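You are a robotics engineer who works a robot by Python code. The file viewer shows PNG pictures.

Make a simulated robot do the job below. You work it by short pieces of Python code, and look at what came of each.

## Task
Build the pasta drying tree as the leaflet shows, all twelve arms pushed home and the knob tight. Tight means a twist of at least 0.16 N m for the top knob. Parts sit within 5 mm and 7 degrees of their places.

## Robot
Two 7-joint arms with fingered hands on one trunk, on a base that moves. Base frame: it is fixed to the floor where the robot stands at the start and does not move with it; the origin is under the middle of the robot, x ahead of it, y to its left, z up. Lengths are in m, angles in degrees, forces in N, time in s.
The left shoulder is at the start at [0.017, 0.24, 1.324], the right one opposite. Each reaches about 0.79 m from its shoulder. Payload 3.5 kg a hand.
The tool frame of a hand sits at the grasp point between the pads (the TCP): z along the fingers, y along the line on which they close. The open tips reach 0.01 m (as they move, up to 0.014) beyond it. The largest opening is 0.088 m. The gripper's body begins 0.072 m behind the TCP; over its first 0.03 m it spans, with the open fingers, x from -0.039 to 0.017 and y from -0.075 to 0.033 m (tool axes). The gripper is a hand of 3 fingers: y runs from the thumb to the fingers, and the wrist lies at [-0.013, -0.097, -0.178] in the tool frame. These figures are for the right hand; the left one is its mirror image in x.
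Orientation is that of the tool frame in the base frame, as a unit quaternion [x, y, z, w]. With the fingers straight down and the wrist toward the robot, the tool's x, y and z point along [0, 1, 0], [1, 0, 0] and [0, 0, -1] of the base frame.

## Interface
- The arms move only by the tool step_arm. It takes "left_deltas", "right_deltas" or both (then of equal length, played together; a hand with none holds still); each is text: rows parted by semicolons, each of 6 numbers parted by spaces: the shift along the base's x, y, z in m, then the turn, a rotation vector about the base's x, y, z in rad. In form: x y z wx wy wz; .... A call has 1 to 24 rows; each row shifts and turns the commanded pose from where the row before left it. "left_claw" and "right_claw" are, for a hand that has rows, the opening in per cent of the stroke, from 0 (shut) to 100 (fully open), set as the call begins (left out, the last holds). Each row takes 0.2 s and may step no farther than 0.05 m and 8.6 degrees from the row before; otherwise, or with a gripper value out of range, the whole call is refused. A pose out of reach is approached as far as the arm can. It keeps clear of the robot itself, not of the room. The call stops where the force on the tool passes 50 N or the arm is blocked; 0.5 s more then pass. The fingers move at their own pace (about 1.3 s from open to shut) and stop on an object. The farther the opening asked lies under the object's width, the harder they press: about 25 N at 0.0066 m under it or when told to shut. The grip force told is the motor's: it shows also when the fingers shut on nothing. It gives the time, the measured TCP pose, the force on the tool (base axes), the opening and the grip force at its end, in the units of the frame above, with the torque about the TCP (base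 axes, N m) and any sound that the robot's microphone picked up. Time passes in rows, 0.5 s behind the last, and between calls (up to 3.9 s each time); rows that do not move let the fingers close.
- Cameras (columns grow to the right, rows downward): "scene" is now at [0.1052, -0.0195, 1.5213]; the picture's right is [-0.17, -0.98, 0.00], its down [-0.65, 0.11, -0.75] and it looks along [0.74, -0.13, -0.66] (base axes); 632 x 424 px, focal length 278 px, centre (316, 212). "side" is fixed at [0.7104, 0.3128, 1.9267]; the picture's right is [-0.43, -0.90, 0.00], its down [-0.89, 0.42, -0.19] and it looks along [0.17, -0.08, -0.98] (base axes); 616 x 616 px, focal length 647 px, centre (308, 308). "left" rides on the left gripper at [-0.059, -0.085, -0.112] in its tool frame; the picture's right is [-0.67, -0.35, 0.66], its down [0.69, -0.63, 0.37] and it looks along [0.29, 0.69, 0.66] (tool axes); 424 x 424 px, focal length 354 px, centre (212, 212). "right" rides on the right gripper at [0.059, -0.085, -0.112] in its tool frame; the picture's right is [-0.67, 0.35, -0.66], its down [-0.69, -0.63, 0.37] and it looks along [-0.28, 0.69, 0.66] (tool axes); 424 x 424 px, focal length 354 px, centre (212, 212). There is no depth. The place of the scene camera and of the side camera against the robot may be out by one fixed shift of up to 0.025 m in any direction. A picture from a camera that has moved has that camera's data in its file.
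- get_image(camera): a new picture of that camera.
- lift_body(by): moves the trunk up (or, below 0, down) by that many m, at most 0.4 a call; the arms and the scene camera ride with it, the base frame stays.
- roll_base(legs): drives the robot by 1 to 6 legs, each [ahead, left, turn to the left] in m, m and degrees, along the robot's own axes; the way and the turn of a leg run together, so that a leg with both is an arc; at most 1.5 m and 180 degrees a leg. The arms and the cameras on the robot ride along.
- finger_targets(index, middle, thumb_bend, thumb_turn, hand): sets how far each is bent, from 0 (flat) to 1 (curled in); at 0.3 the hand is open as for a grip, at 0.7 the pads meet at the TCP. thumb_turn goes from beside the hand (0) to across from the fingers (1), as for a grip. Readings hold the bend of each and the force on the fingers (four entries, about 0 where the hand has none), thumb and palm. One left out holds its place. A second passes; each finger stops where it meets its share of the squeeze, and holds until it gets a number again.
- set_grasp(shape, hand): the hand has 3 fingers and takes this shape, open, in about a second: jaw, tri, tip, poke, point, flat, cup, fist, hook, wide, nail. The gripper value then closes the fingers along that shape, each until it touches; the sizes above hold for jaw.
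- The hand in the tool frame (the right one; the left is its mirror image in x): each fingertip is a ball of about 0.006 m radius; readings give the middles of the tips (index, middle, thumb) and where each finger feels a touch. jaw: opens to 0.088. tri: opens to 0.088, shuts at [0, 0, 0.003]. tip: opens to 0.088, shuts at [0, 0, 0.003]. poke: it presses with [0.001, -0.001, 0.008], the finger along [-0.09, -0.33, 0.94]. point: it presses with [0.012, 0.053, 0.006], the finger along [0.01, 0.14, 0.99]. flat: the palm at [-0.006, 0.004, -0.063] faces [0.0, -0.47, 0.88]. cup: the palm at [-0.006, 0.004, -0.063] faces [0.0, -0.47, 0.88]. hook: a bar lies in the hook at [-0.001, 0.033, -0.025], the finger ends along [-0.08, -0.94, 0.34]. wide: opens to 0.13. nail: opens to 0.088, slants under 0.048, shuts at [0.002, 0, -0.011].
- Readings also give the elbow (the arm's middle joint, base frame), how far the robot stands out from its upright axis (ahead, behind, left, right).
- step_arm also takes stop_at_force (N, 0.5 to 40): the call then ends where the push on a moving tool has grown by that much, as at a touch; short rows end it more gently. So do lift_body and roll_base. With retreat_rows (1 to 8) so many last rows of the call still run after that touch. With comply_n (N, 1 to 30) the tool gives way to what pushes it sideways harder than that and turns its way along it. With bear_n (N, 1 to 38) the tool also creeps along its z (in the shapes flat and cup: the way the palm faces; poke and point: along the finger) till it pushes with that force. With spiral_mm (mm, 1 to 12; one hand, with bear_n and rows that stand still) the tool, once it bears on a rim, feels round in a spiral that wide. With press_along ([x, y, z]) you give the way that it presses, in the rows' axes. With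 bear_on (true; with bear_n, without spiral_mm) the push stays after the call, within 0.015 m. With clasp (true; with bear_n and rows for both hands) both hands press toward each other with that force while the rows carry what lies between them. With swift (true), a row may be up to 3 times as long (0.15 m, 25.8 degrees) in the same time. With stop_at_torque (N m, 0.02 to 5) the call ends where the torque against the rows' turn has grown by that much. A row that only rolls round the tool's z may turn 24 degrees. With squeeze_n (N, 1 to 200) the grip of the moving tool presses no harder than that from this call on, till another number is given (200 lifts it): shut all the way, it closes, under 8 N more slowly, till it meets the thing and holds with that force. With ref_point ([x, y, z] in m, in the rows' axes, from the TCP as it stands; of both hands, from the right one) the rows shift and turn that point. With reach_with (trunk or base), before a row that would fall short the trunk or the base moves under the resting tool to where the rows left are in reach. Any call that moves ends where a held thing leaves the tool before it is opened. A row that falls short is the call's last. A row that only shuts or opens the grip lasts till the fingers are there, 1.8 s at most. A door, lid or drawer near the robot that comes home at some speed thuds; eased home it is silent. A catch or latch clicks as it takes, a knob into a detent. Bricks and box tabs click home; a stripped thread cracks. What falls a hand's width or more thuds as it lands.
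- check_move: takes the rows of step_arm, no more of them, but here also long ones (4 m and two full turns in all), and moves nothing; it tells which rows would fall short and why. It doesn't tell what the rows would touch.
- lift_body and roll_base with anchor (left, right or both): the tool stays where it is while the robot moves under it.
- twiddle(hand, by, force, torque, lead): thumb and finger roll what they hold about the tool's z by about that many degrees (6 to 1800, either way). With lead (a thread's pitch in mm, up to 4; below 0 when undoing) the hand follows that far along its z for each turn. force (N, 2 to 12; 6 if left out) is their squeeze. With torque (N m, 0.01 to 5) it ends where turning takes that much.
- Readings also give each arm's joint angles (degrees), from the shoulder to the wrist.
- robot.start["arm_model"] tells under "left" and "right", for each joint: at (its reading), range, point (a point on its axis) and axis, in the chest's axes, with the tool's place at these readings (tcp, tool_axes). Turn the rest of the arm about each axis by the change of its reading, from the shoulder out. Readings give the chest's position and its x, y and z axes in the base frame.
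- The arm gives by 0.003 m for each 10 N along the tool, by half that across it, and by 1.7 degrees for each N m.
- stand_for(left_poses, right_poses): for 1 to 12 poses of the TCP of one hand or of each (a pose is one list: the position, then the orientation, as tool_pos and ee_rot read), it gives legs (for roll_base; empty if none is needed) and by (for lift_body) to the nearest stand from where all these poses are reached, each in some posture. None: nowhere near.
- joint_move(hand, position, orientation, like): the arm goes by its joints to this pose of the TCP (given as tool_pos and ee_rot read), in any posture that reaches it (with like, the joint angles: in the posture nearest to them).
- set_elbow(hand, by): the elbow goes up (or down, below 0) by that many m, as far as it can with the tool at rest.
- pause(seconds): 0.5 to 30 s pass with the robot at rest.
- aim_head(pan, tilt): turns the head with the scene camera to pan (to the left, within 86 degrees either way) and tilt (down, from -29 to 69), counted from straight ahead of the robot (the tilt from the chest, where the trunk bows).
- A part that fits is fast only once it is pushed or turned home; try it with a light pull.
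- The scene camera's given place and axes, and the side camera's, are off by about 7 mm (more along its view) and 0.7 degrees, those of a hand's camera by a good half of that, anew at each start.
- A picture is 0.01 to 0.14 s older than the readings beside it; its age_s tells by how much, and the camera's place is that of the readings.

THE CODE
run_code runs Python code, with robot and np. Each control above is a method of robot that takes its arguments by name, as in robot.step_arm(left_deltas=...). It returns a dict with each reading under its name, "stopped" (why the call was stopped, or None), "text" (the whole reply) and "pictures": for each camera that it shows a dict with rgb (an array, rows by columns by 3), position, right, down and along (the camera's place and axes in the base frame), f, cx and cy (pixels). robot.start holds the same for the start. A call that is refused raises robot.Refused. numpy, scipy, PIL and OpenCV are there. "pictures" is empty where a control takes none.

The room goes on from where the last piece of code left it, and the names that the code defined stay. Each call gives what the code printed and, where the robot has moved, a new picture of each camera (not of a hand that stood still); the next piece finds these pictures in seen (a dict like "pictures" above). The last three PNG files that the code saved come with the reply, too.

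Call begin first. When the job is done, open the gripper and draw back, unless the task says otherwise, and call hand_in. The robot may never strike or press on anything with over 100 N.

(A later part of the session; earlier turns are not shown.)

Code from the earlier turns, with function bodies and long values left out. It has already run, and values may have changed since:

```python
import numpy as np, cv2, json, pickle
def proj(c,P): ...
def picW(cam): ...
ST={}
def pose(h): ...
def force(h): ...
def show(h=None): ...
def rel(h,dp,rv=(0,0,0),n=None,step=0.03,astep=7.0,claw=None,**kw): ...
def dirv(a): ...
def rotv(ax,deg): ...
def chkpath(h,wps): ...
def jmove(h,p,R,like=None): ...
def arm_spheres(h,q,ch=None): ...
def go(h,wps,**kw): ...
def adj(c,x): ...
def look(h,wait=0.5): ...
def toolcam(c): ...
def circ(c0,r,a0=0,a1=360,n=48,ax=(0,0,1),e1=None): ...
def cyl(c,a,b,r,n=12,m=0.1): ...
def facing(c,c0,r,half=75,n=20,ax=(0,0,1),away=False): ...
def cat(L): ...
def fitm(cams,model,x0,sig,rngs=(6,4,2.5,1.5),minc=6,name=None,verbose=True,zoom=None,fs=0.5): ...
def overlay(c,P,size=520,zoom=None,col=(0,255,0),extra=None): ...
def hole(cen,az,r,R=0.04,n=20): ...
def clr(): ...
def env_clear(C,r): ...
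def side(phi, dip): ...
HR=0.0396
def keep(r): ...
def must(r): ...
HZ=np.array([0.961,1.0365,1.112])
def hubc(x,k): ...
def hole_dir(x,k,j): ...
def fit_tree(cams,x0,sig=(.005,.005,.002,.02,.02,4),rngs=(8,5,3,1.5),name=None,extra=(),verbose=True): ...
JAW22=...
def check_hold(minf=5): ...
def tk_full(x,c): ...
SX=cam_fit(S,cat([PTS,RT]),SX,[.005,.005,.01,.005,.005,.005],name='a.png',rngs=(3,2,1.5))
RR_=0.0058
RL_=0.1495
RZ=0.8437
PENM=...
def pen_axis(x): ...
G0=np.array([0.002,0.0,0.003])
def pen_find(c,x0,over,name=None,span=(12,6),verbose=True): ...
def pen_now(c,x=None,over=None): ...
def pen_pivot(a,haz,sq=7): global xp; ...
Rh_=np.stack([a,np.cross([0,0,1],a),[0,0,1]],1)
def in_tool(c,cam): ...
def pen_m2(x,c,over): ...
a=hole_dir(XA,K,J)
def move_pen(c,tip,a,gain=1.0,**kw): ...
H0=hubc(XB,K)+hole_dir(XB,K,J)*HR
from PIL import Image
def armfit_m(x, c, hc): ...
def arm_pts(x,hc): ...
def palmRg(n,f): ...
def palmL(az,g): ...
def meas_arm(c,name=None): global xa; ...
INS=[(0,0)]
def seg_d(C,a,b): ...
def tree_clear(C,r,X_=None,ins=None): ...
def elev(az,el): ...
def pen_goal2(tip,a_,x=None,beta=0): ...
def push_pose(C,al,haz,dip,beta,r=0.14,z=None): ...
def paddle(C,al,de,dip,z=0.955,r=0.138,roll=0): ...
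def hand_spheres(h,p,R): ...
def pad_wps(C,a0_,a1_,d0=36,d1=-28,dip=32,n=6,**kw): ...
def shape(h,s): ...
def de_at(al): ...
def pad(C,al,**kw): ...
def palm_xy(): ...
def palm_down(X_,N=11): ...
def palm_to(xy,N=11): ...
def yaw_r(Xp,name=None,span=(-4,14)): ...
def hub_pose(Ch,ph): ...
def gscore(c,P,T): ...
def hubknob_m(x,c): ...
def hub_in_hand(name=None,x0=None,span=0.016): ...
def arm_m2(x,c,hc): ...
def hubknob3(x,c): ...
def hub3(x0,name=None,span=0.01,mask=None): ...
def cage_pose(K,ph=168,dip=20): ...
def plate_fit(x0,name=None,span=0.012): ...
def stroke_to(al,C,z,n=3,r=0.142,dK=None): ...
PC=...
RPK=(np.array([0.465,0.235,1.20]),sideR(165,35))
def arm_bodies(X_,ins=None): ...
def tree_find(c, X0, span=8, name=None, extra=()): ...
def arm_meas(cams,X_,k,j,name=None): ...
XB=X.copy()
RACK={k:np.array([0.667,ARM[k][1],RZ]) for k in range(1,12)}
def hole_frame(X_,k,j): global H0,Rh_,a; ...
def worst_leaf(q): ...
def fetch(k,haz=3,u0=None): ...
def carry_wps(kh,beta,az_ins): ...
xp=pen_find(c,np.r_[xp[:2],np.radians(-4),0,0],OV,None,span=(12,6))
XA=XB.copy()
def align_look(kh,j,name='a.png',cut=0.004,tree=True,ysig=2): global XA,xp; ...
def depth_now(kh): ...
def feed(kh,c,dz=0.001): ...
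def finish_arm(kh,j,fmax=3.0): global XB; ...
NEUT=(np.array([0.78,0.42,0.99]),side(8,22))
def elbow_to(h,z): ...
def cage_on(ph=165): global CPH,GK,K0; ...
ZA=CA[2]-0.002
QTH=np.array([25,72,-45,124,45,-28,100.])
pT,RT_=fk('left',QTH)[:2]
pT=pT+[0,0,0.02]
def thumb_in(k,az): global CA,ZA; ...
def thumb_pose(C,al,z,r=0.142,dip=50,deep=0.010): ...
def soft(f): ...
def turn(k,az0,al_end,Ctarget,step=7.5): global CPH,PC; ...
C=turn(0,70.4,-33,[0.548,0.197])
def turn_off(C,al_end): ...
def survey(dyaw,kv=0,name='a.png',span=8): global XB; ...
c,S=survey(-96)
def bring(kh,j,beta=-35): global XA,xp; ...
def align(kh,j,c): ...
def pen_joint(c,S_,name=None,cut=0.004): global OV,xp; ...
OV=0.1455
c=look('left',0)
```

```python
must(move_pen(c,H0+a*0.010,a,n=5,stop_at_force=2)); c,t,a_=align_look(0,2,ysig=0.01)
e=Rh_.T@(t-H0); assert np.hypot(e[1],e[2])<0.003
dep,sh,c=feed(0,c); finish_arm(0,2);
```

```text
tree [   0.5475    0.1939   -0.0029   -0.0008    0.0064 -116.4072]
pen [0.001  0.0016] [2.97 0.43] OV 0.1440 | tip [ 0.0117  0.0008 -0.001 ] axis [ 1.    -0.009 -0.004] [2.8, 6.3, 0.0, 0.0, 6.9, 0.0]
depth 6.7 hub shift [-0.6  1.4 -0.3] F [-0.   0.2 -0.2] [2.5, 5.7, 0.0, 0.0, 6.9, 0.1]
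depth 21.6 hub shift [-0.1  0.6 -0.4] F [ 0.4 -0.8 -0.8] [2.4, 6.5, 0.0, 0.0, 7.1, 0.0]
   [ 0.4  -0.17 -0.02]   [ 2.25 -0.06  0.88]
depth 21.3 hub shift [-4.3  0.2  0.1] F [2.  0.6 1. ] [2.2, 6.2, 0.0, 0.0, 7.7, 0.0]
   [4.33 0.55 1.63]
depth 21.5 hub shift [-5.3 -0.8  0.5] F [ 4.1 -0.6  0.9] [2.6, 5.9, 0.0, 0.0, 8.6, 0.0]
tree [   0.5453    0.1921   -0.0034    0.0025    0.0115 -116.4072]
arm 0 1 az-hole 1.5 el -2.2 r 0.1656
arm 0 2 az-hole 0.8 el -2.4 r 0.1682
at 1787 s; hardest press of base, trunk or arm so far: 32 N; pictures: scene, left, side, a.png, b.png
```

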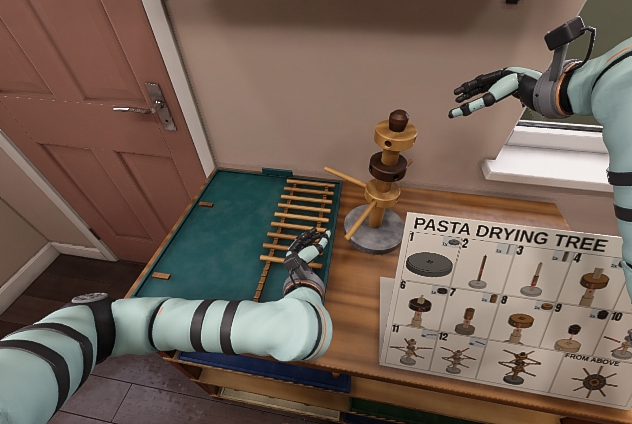

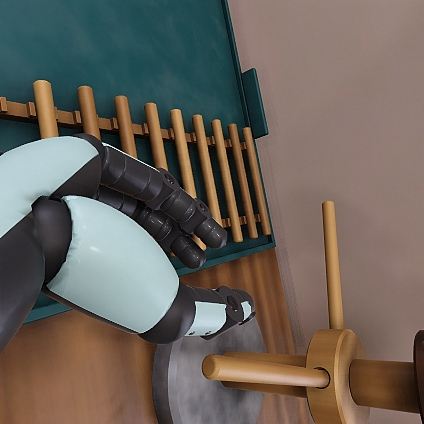

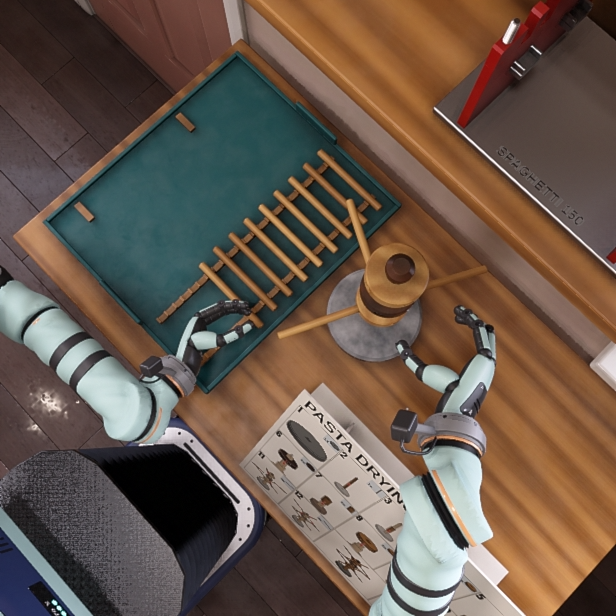

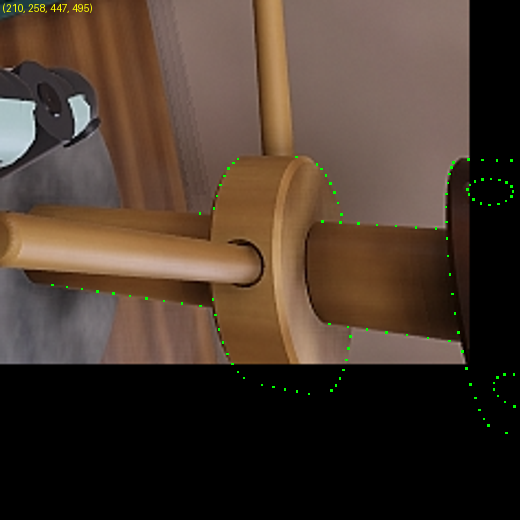

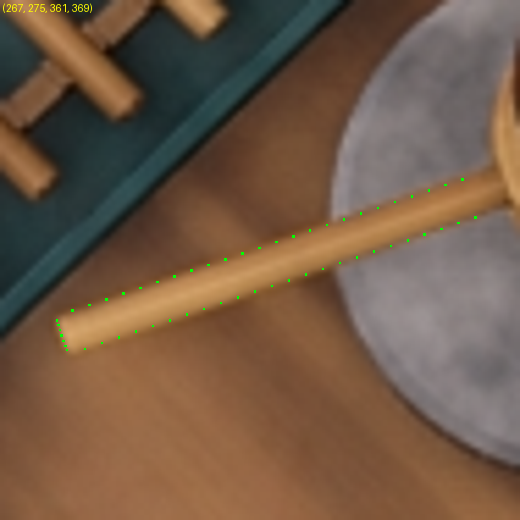

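```python
def span_check(S,k,j,X_=None):
    X_=XB if X_ is None else X_
    T=[]
    for jj in (j,j+2):
        x=arm_meas([S],X_,k,jj); T.append(arm_pts([x[0],x[1],x[2],0,0],hubc(X_,k))[0])
    print('span %d %d: %.4f'%(k,j,np.linalg.norm((T[0]-T[1])[:2])))
S=adj(picW('side'),SX); S['far']=True; S.pop('mask',None); span_check(S,0,0)
def to_thumb_family():
    z=max(pose('left')[0][2],0.99); must(go('left',[(np.r_[NEUT[0][:2],z],NEUT[1]),NEUT] if z>1.0 else [NEUT],stop_at_force=4))
    q0=np.array(ST['left_joint angles'])
    for s in np.linspace(0,1,9):
        C,r=arm_spheres('left',q0+(QTH-q0)*s); assert env_clear(C,r)['tray']>0.05 and tree_clear(C,r)[0].min()>0.04,(s,q0)
    soft(lambda: jmove('left',pT,RT_,like=QTH)); print(q0,'->',ST['left_joint angles'])
CT=[0.549,0.196]
def do_turn(k,j,al_end):
    global XB
    d=hole_dir(XB,k,j); az=np.degrees(np.arctan2(d[1],d[0]))+0.5
    to_thumb_family(); cage_on(); thumb_in(k,az); C=turn(k,az,al_end,CT); turn_off(C,al_end)
    return al_end+6.5-az
dy=do_turn(0,2,-33)
def survey(dyaw,kv=0,name='a.png',span=8):
    global XB
    Rv=side(8,15); pv=np.array([0.765,0.335,HZ[kv]+0.01])
    must(go('left',[(np.r_[0.765,0.27,max(pv[2],pose('left')[0][2])],side(15,30)),(pv,Rv)],claw=21,stop_at_force=3))
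    c=look('left'); c['mask']=JAW22
    X0=XB.copy(); X0[:2]=plate_fit(PC); X0[3:5]=0; X0[2]=-0.0025; X0[5]+=dyaw
    XB=tree_find(c,X0,span=span,name=name); S=adj(picW('side'),SX); S['far']=True; S.pop('mask',None); print('plate',X0[:2].round(4),'yaw guess %.1f'%X0[5])
    return c,S
c,S=survey(dy)
```

```text
arm 0 0 az-hole 0.4 el -2.3 r 0.1621
arm 0 2 az-hole 0.8 el -2.4 r 0.1682
span 0 0: 0.3299
[ 39.6  87.3 -73.8 124.6  96.1  21.2  39.9] -> [25.7, 73.8, -43.0, 126.3, 48.7, -29.9, 100.0]
knob [0.001  0.0016 0.0045]
cage 0.0107 [1.2, 0.0, 0.0, 0.0, 1.0, 0.0]
left {'counter': 0.134, 'wall': 0.291, 'shelf': 0.295, 'leaf': 0.062, 'tray': 0.1, 'post': 0.047} elbow [0.91 0.56 1.06]
right {'counter': 0.156, 'wall': 0.163, 'shelf': 0.165, 'leaf': 0.013, 'tray': 0.281, 'post': -0.008} elbow [0.32 0.55 1.04]
[0.0, 0.0, 0.0, 0.0, 0.0, 0.0] [46.0, 25.1, -48.5, 102.1, 44.7, -98.3, 154.2]
plate [0.5471 0.1954] shift [0.0019 0.0006]
60 L [0.1 0.4 0.1] 0.4 R [-0.  -0.2  1.3] [0.1 1.6 0.3 0. ] plate [0.5469 0.1954] q4 103.5
53 L [0.2 6.4 2.5] 6.8 R [-0.4 -1.7  1.3] [1.6 1.3 0.8 0. ] plate [0.5473 0.1955] q4 102.3
46 L [1.1 5.7 3. ] 6.2 R [ 0.1 -1.   0.6] [1.4 0.4 1.3 0. ] plate [0.5504 0.1953] q4 100.7
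39 L [-0.4  6.7  3.3] 7.8 R [ 0.3 -2.9  0.7] [2.7 1.3 2.4 0.1] plate [0.5512 0.1934] q4 98.3
31 L [-0.   6.3  1.7] 6.4 R [-1.1 -2.7  2.2] [3.1 1.9 2.2 0. ] plate [0.5514 0.1946] q4 95.3
24 L [0.2 6.6 0.9] 6.5 R [-0.7 -2.3  1.8] [3.1 2.3 2.2 0.1] plate [0.5521 0.1943] q4 91.2
17 L [-1.4  5.5  0. ] 5.4 R [-0.2 -2.6  0.1] [1.1 1.4 1.  0. ] plate [0.5526 0.1931] q4 86.0
10 L [-0.6  5.7 -0.4] 6.0 R [-0.8 -2.5 -0.1] [1.5 1.8 0.8 0. ] plate [0.553  0.1925] q4 80.2
3 L [-0.5  5.7 -0.2] 5.6 R [-1.4 -3.2  1.2] [1.9 3.3 1.  0.1] plate [0.5516 0.1929] q4 72.1
-4 L [ 0.2  7.2 -0.7] 7.6 R [-1.8 -3.5  3.8] [2.2 5.4 1.1 0. ] plate [0.5519 0.1934] q4 64.4
-12 L [1.  6.4 0.2] 6.9 R [-1.1 -2.7  1.9] [2.  3.7 1.1 0.1] plate [0.5524 0.1931] q4 54.6
-19 L [-0.2  5.9 -0. ] 6.4 R [-1.8 -3.3  1.4] [2.6 2.8 0.8 0. ] plate [0.5511 0.1939] q4 48.5
-26 L [1.5 6.6 0.3] 7.3 R [-1.5 -3.2  2.6] [2.3 2.9 0.4 0.1] plate [0.5518 0.1928] q4 38.2
-33 L [-0.   6.5 -0.4] 6.3 R [-1.1 -3.5  2.3] [2.  3.3 0.1 0.1] plate [0.5504 0.1921] q4 25.5
fit [   0.5492    0.19     -0.0027   -0.0197   -0.014  -205.3518] sd [0.0008 0.0007 0.0004 0.0057 0.0051 0.317 ] n 120 med|r| 0.30 inl 0.81
plate [0.5504 0.192 ] yaw guess -207.0
at 1871 s; hardest press of base, trunk or arm so far: 32 N; pictures: scene, left, side, c.png, a.png
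```

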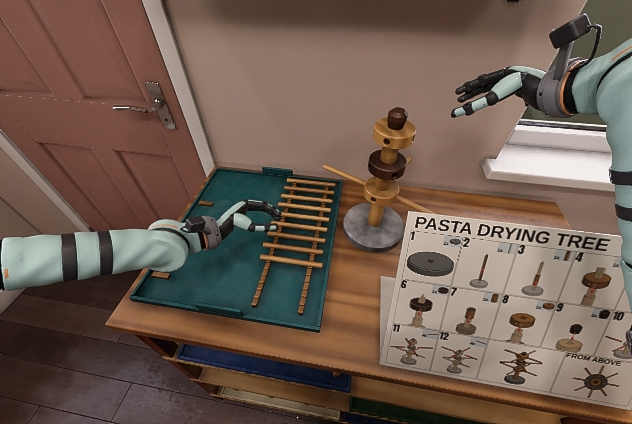

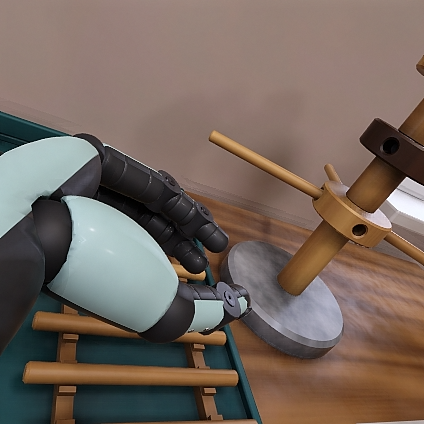

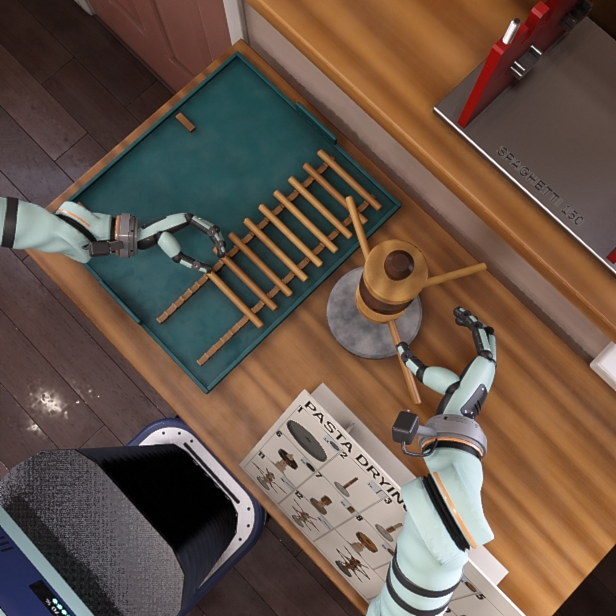

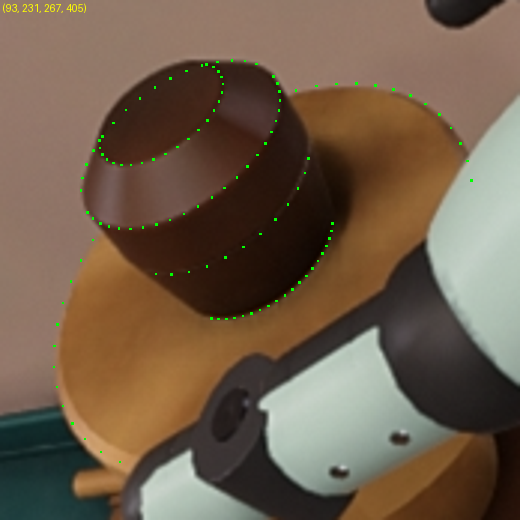

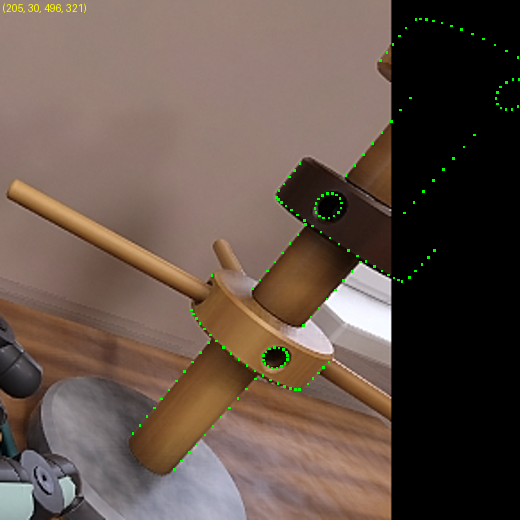

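```python
RZO=0.002
def rack_u(S,ks,name=None):
    out={}
    for k in ks:
        R0=rotv([0,0,1],0.55); best=(-1,None)
        def md(x,c):
            t=np.array([x[0],x[1],RZ]); a_=R0[:,0]
            return cat([cyl(c,t+a_*0.003,t+a_*0.02,RR_-0.0004,5,0.02),facing(c,t+a_*0.0005,0.0045,45,7,a_),facing(c,t+a_*0.0005,0.0045,45,7,a_,away=True)])
        for du in np.arange(-0.012,0.0121,0.001):
            x=[0.667+du,RACK[k][1]]; s=gscore(S,*md(x,S))
            if s>best[0]: best=(s,x)
        out[k]=fitm([S],md,best[1],[.003,.002],rngs=(2.5,2,1.5),verbose=False,name=name if k==ks[0] else None)
    return out
ru=rack_u(S,list(RACK),'b.png'); print({k:v.round(4).tolist() for k,v in ru.items()})
keep(robot.set_elbow(hand='right',by=0.08)); print(ST['right_elbow'])
```

```text
{3: [0.6623, 0.3447], 4: [0.6674, 0.3079], 5: [0.6668, 0.2728], 6: [0.6675, 0.2366], 7: [0.6682, 0.2012], 8: [0.6679, 0.1654], 9: [0.6685, 0.1301], 10: [0.6688, 0.0939], 11: [0.6697, 0.0588]}
[0.3703, 0.3492, 1.1606]
at 1872 s; hardest press of base, trunk or arm so far: 32 N; pictures: scene, side, b.png
```

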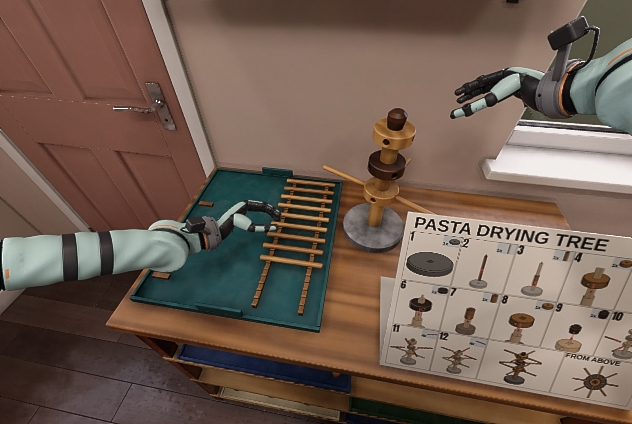

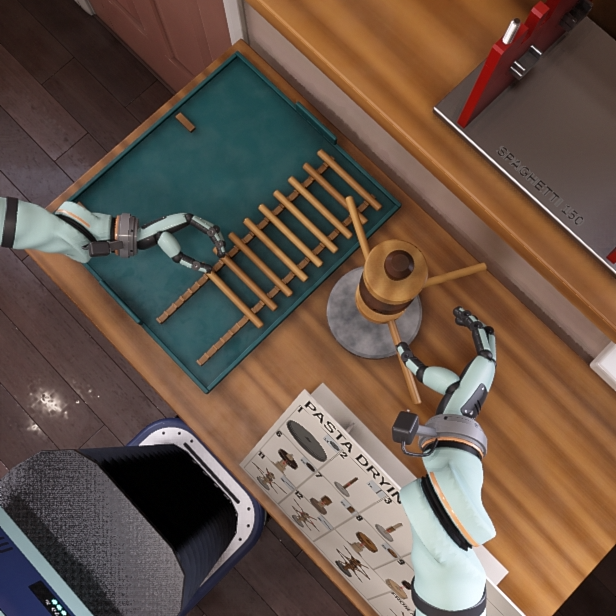

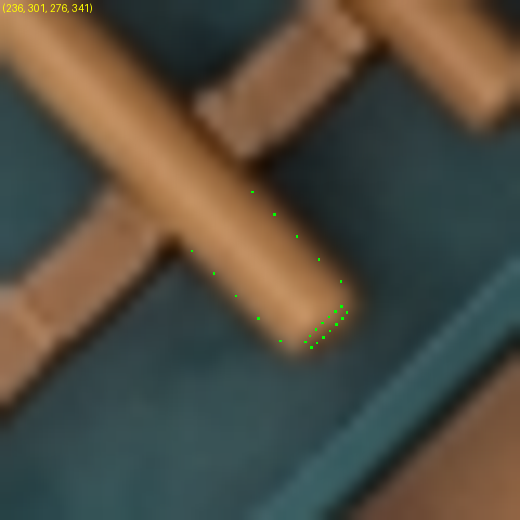

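```python
for k,v in ru.items(): RACK[k][0]=v[0]-0.0005
def insert(k,kh,j,beta=-35,haz=3):
    global XA
    fetch(k,haz); c,t,a_=bring(kh,j,beta); c=align(kh,j,c)
    t,a_,g=pen_now(c); e=Rh_.T@(t-H0); assert np.hypot(e[1],e[2])<0.003 and np.linalg.norm(np.cross(a_,a))<0.05,(e,a_)
    feed(kh,c); finish_arm(kh,j)
insert(3,0,3)
S=adj(picW('side'),SX); S['far']=True; S.pop('mask',None); span_check(S,0,0); span_check(S,0,1)
```

```text
tip [0.6618 0.3444 0.8437] d [-0.0202  0.0006 -0.0026]
0.0082 [2.1, 3.9, 0.0, 0.0, 1.9, 0.1] [[-0.0039, 0.0033, 0.0035], [0.0062, 0.0052, 0.0061], [0.001, -0.0064, 0.003]] [ 2.3 -2.3  0.7]
Traceback (most recent call last):
  File "code285", line 8, in <module>
    insert(3,0,3)
    ~~~~~~^^^^^^^
  File "code285", line 5, in insert
    fetch(k,haz); c,t,a_=bring(kh,j,beta); c=align(kh,j,c)
    ~~~~~^^^^^^^
  File "code267", line 11, in fetch
    tip,a_=pen_grip(tip,Rrod,haz); pen_pivot(a_,haz); RACK.pop(k)
           ~~~~~~~~^^^^^^^^^^^^^^
  File "code206", line 15, in pen_grip
    f=ST['left_finger forces']; assert f[0]>0.8 and f[1]>0.8 and f[4]>2, f
                                       ^^^^^^^^^^^^^^^^^^^^^^^^^^^^^^^^
AssertionError: [2.1, 3.9, 0.0, 0.0, 1.9, 0.1]
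at 1885 s; hardest press of base, trunk or arm so far: 32 N; pictures: scene, left, side
```

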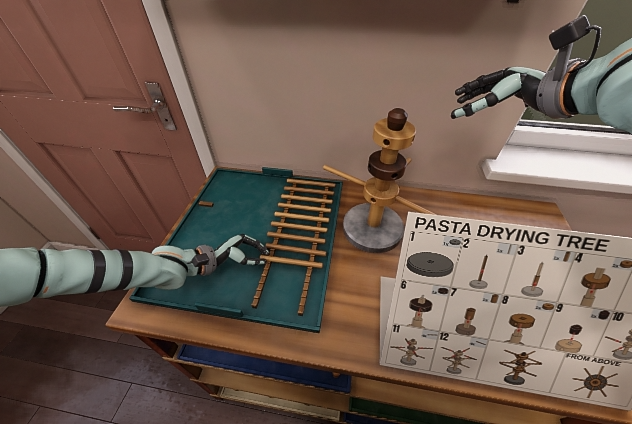

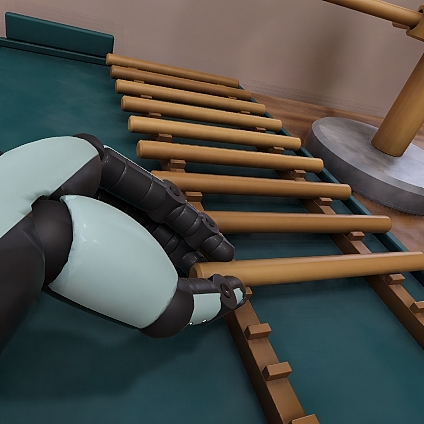

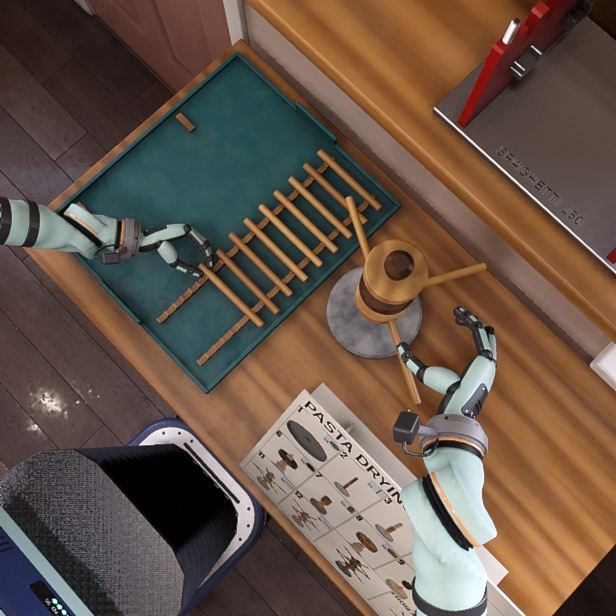

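```python
must(rel('left',[0,0,0],n=3,claw=21,squeeze_n=200)); must(rel('left',[0.0035,0.0008,0.0005],n=3))
must(rel('left',[0,0,0],n=6,claw=0,squeeze_n=4)); print(ST['left_opening'],ST['left_finger forces'],ST.get('left_touch'),force('left').round(1))
c=look('left',0); tip=np.array([0.6618,0.3444,RZ]); a_=dirv(0.55)
t_=c['tR'].T@(tip-c['tp']); d0=-c['tR'].T@a_; OV=float((t_-G0)@d0); xp=np.array([0,0,np.arcsin(d0[0]),np.arcsin(d0[1]),0]); print(OV)
f=ST['left_finger forces']; assert f[0]>0.8 and f[1]>0.8 and f[4]>2, f
pen_pivot(a_,3); RACK.pop(3)
c,t,a_=bring(0,3); c=align(0,3,c)
```

```text
0.0048 [3.9, 1.3, 0.0, 0.1, 4.3, 0.1] [[-0.0031, 0.005, 0.0051], [0.007, 0.0054, 0.0015], [0.0009, -0.0041, 0.0026]] [-0.7  0.4  1.5]
0.1431315775204111
pen: g [ 0.0003 -0.0002] ang [-6.95  0.41] dover -0.0000 open 0.0049 [1.6, 2.5, 0.0, 0.1, 3.3, 0.0]
hole az 64.7
pen: g [ 0.0011 -0.0002] ang [-3.52 -1.04] dover 0.0000 open 0.0049 [1.9, 5.6, 0.1, 0.0, 5.6, 0.0]
[37.2, 81.7, -75.2, 103.2, 56.5, 30.6, 77.6]
pen: g [ 0.0019 -0.0003] ang [ 6.83 -3.27] dover -0.0000 open 0.0054 [0.6, 4.7, 0.0, 0.0, 4.4, 0.0]
[27.9, 26.4, -63.8, 119.7, 109.1, 109.5, -19.3]
left {'counter': 0.092, 'wall': 0.394, 'shelf': 0.436, 'leaf': 0.081, 'tray': 0.058, 'post': 0.142} elbow [0.92 0.65 0.97]
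right {'counter': 0.28, 'wall': 0.209, 'shelf': 0.132, 'leaf': 0.116, 'tray': 0.376, 'post': 0.069} elbow [0.16 0.55 1.16]
tree [   0.5499    0.1903   -0.0033   -0.0018    0.0075 -205.4684]
pen [ 0.0022 -0.0002] [13.31 -2.08] OV 0.1430 | tip [ 0.0365  0.0243 -0.0247] axis [ 0.972 -0.16   0.174] [1.1, 4.7, 0.0, 0.0, 4.3, 0.0]
tree [   0.5494    0.1865   -0.0051   -0.0037   -0.0055 -205.4684]
pen [ 0.0032 -0.0001] [13.31 -0.38] OV 0.1415 | tip [ 0.014  -0.0017 -0.0022] axis [1.    0.021 0.021] [1.1, 4.7, 0.0, 0.0, 4.4, 0.0]
tree [   0.5491    0.1877   -0.0039   -0.005    -0.0079 -205.4684]
pen [0.0049 0.0056] [11.35 -7.06] OV 0.1414 | tip [0.0082 0.0063 0.0079] axis [ 0.992 -0.076 -0.099] [1.1, 4.7, 0.0, 0.0, 4.3, 0.0]
at 1914 s; hardest press of base, trunk or arm so far: 32 N; pictures: scene, left, side, a.png, b.png
```

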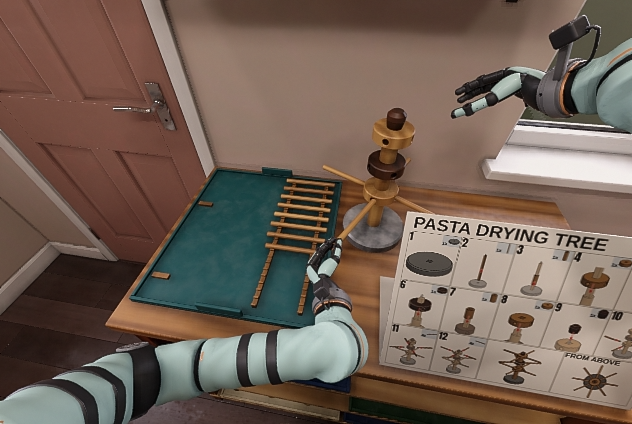

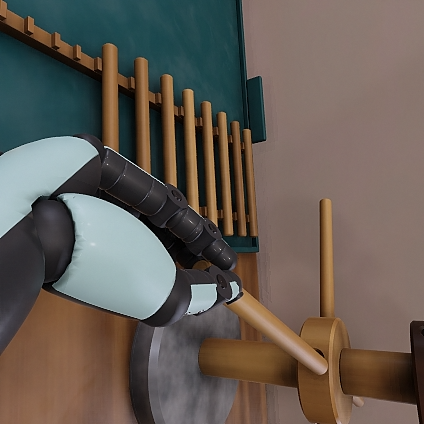

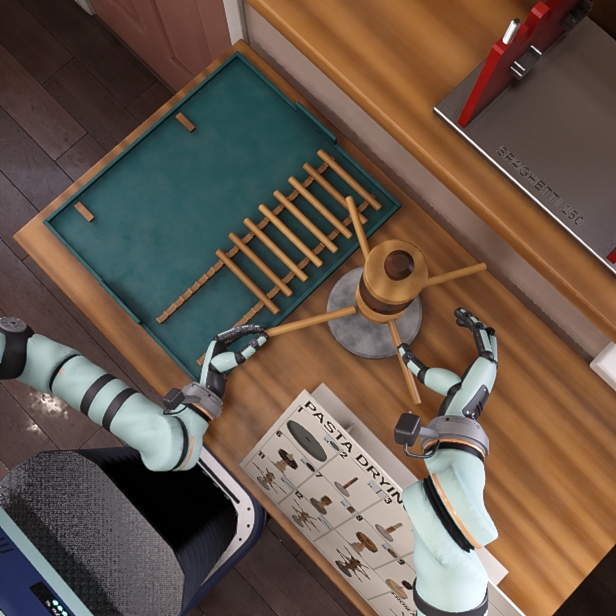

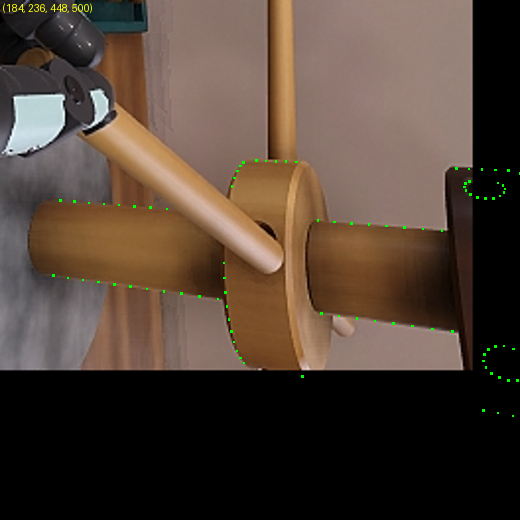

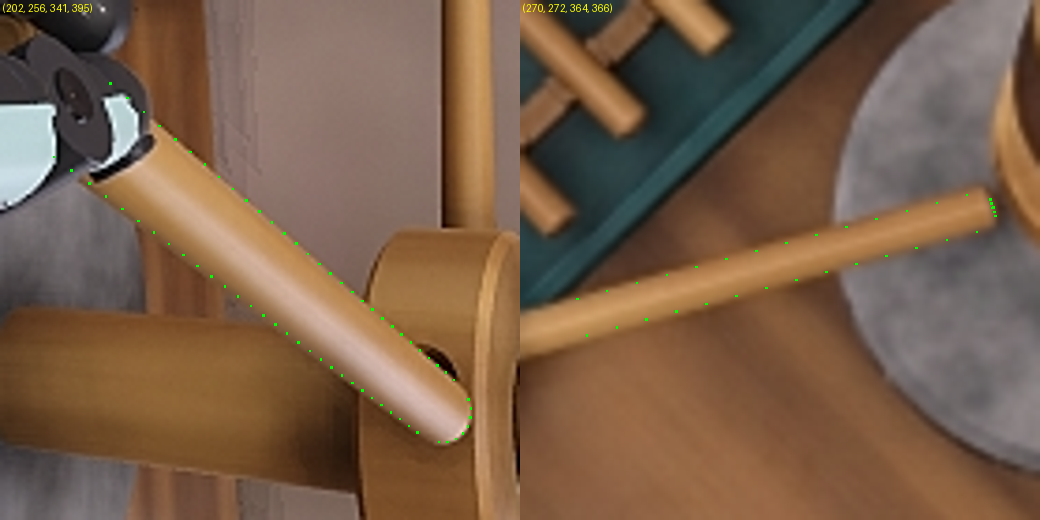

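```python
print(ST['left_finger forces'],ST.get('left_touch'),ST['left_fingertips'])
c=look('left'); t,a_,g=pen_now(c); print('cam in hole frame',Rh_.T@(c['position']-H0),'hole px',proj(c,(H0-a*0.0015)[None]),'tip px',proj(c,t[None]))
P,_=hole(hubc(XA,0),XA[5]+270,0.0061,R=HR-0.0015,n=24); P2,_=circ(t,0.0055,n=24,ax=a_)
overlay(c,np.vstack([P,P2]),size=800,zoom=(290,330,350,390)).save('a.png')
S=adj(picW('side'),SX); P3,_=tk_full(XA,S); overlay(S,np.vstack([P3,P,P2]),size=900).save('b.png')
```

```text
[1.1, 4.7, 0.0, 0.0, 4.3, 0.0] [[-0.001, 0.0016, 0.0012], [0.0069, 0.0064, 0.0033], [0.0016, -0.0037, 0.0013]] [[-0.005, 0.0027, 0.0012], [0.0084, 0.0104, 0.0034], [0.0002, -0.0083, 0.0013]]
cam in hole frame [0.274  0.05   0.0785] hole px [[313.4439 358.6303]] tip px [[320.5793 366.2221]]
Traceback (most recent call last):
  File "code287", line 5, in <module>
    overlay(c,np.vstack([P,P2]),size=800,zoom=(290,330,350,390)).save('a.png')
    ~~~~~~~^^^^^^^^^^^^^^^^^^^^^^^^^^^^^^^^^^^^^^^^^^^^^^^^^^^^^
TypeError: unsupported operand type(s) for /: 'tuple' and 'int'
at 1915 s; hardest press of base, trunk or arm so far: 32 N; pictures: scene, side
```

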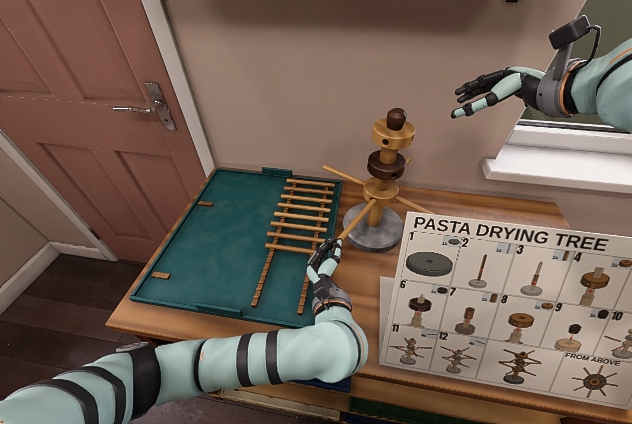

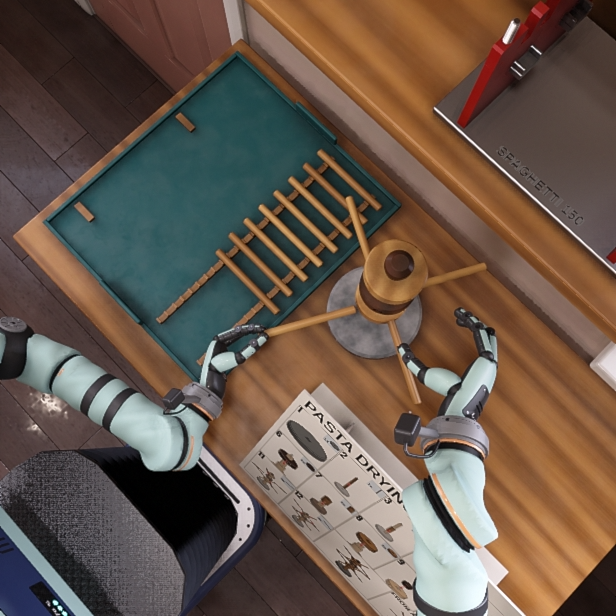

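```python
overlay(c,np.vstack([P,P2]),size=800).save('a.png')
S=adj(picW('side'),SX); P3,_=tk_full(XA,S); overlay(S,np.vstack([P3,P,P2]),size=900).save('b.png')
```

```text
at 1915 s; hardest press of base, trunk or arm so far: 32 N; pictures: a.png, b.png
```

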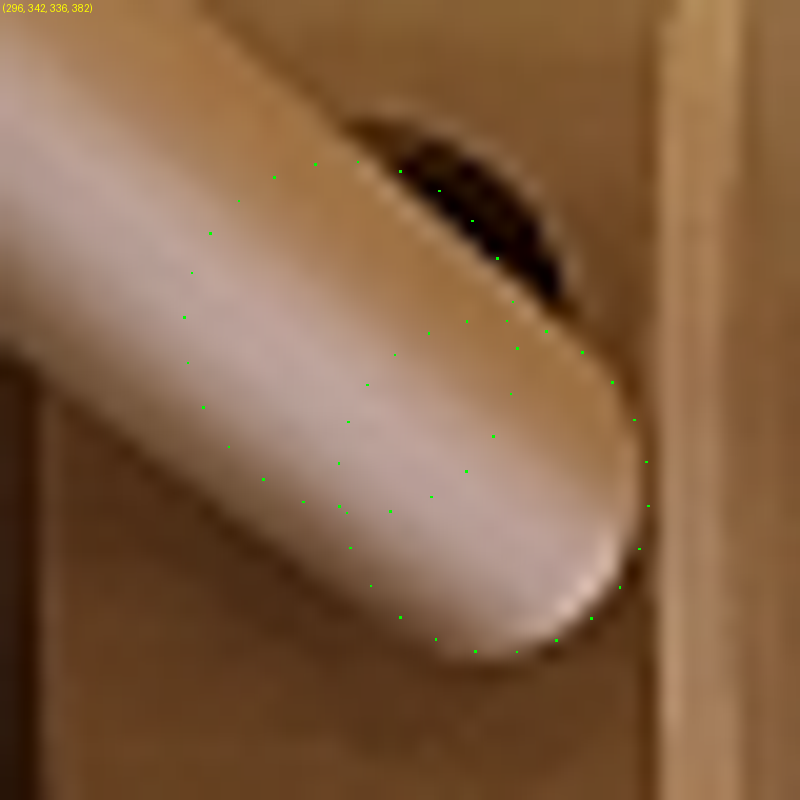

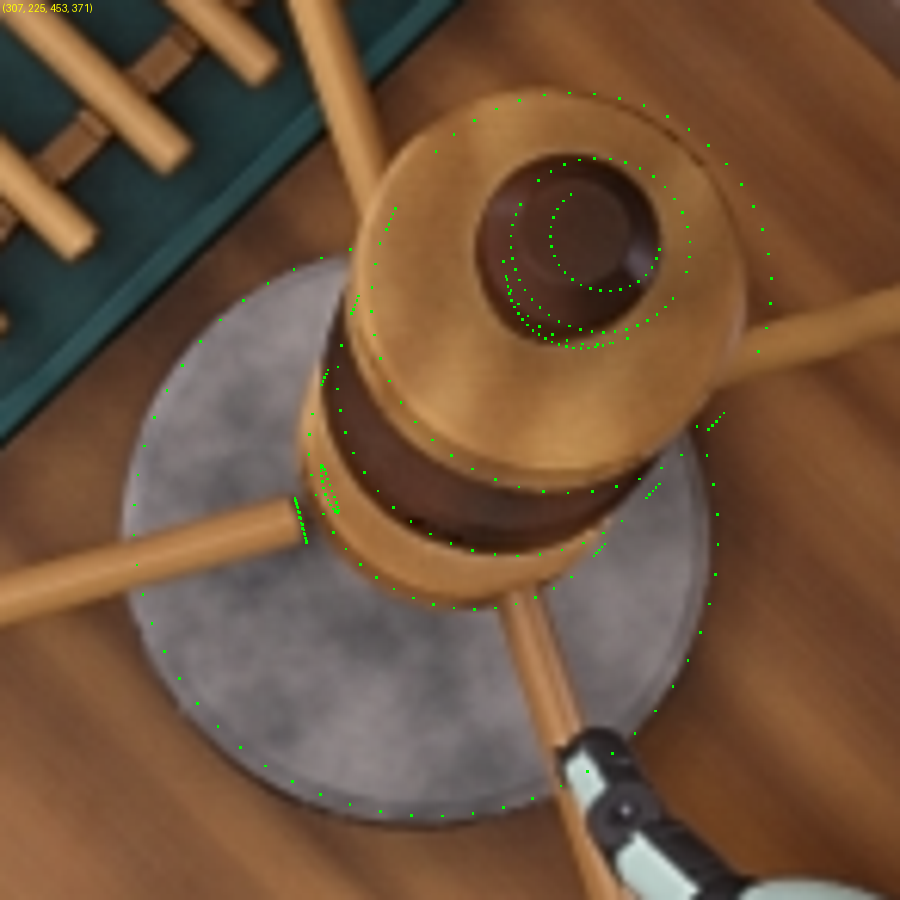

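```python
def g_from_tips():
    T=np.array(ST['left_fingertips'])[:,:2]; A=2*(T[1:]-T[0]); b=(T[1:]**2).sum(1)-(T[0]**2).sum(); ce=np.linalg.solve(A,b)
    return np.clip(ce-G0[:2],-0.003,0.003)
def pen_joint(c,S_,name=None,cut=0.004):
    global xp,OV
    tc=toolcam(c); tc['mask']=PENM; sc=in_tool(c,adj(S_,SX)); sc['lead']=True; sc['cut']=cut; sc.pop('mask',None); sc.pop('sm',None); tc.pop('sm',None)
    g=g_from_tips(); md=lambda y,c_: pen_m2(np.r_[g,y],c_,OV); best=(-1,None)
    x1=pen_find(c,np.r_[g,xp[2:4],0],OV,None,span=(6,6),verbose=False); tp=G0+[x1[0],x1[1],0]+pen_axis(x1)*(OV+x1[4]); rd=(tp-tc['position']); rd/=np.linalg.norm(rd)
    for s in np.arange(-0.012,0.0121,0.001):   # slide the tip along the hand camera's ray, judged by the overhead camera
        v=tp+rd*s-(G0+[g[0],g[1],0]); L=np.linalg.norm(v); v/=L; y=np.array([np.arcsin(v[0]),np.arctan2(v[1],v[2]),L-OV])
        sc_=gscore(sc,*md(y,sc))
        if sc_>best[0]: best=(sc_,y)
    y=fitm([tc,sc],md,best[1],(.03,.03,.003),rngs=(2.5,2,1.5),name=name,verbose=False)
    xp=np.r_[g,y[:2],0]; OV+=y[2]
    t,a_,g_=pen_now(c); print('pen',xp[:2].round(4),np.degrees(xp[2:4]).round(2),'OV %.4f'%OV,'| tip',(Rh_.T@(t-H0)).round(4),'axis',(Rh_.T@a_).round(3),ST['left_finger forces'])
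    return t,a_
def tree2(c,x0,extra=(),name=None,ysig=0.01):
    # joint fit with the overhead camera, which fixes the distance
    S=adj(picW('side'),SX); S.pop('mask',None); S.pop('sm',None); x=np.array(x0,float); ex=arm_bodies(x)+list(extra)
    return fit_tree([c,S],x,sig=(.005,.005,.001,.01,.01,ysig),extra=ex,name=name,verbose=False,rngs=(5,3,2,1.5))
c['mask']=PENM; XA0=XA.copy(); XA0[:5]=[0.5499,0.1903,-0.003,-0.002,0.005]
XA=tree2(c,XA0,[(t,t+a_*RL_,0.008)],'a.png'); hole_frame(XA,0,3); print(XA.round(4))
t,a_=pen_joint(c,picW('side'),'b.png')
```

```text
[   0.5516    0.1904   -0.0024    0.0129    0.0109 -205.4685]
pen [0.003  0.0007] [12.16 -5.03] OV 0.1413 | tip [0.0065 0.0067 0.0063] axis [ 0.996 -0.055 -0.068] [1.1, 4.7, 0.0, 0.1, 4.4, 0.0]
at 1915 s; hardest press of base, trunk or arm so far: 32 N; pictures: a.png, b.png
```

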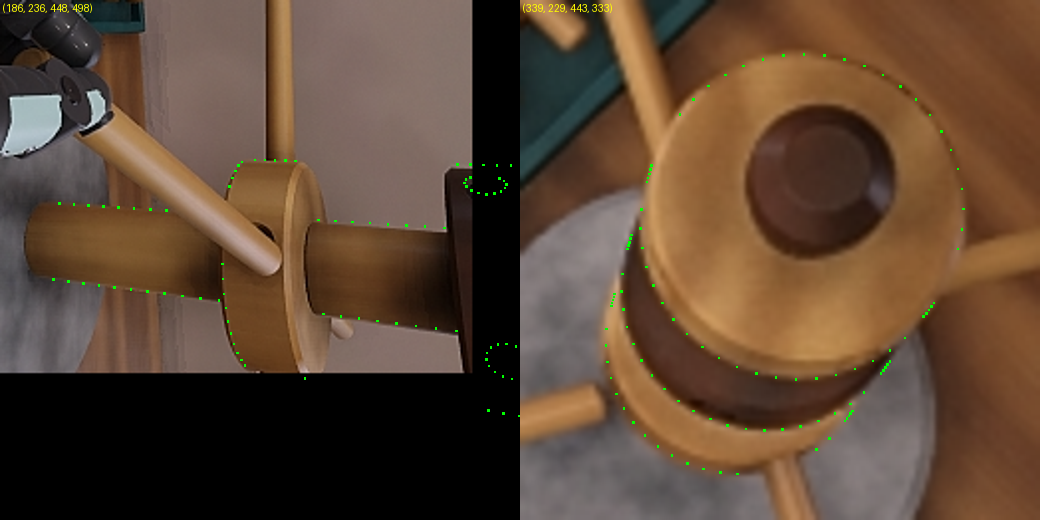

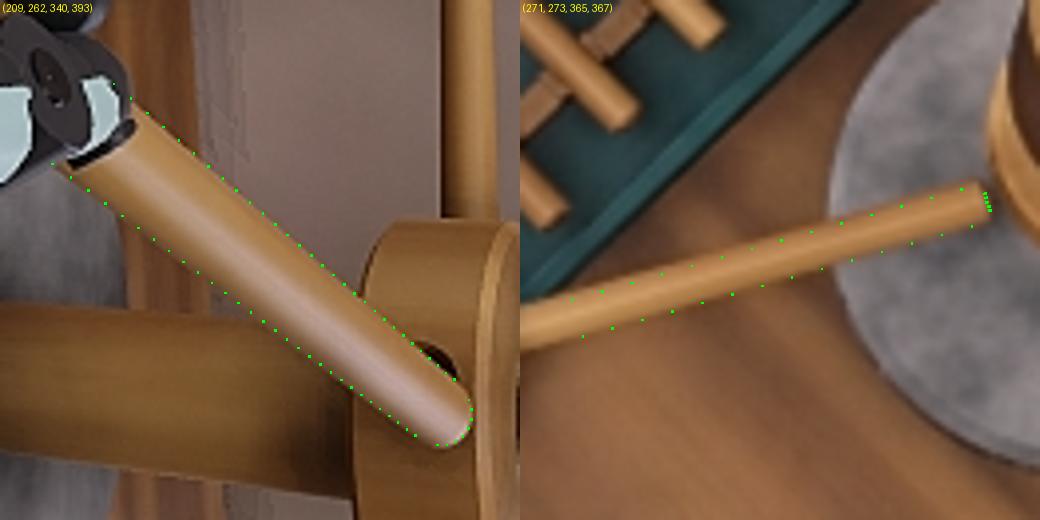

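```python
def align_look(kh,j,name='a.png',cut=0.004,tree=True,ysig=2):
    global xp,XA
    c=look('left'); xp=pen_find(c,xp,OV,None,span=(8,6),verbose=False); t,a_,g=pen_now(c)
    if tree:
        c['mask']=PENM; c.pop('sm',None); XA=tree2(c,XA,[(t,t+a_*RL_,0.008)],name,ysig); hole_frame(XA,kh,j); print('tree',XA.round(4))
    t,a_=pen_joint(c,picW('side'),'b.png',cut=cut); return c,t,a_
def align(kh,j,c):
    for i in range(3):
        must(move_pen(c,H0+a*(0.011 if i==0 else 0.009),a,n=6,stop_at_force=2)); c,t,a_=align_look(kh,j,ysig=0.01); e=Rh_.T@(t-H0)
        if np.hypot(e[1],e[2])<0.0015 and np.linalg.norm(np.cross(a_,a))<0.03: break
    return c
c=align(0,3,c)
Image.fromarray(c['rgb'][290:410,260:380]).resize((840,840),Image.LANCZOS).save('c.png')
```

```text
tree [   0.5516    0.1904   -0.003     0.0137    0.0058 -205.4679]
pen [0.003  0.0007] [12.38 -5.07] OV 0.1413 | tip [ 0.0103  0.0011 -0.0003] axis [ 1.    -0.004  0.   ] [1.1, 4.7, 0.0, 0.0, 4.3, 0.1]
at 1917 s; hardest press of base, trunk or arm so far: 32 N; pictures: scene, left, side, a.png, b.png, c.png
```

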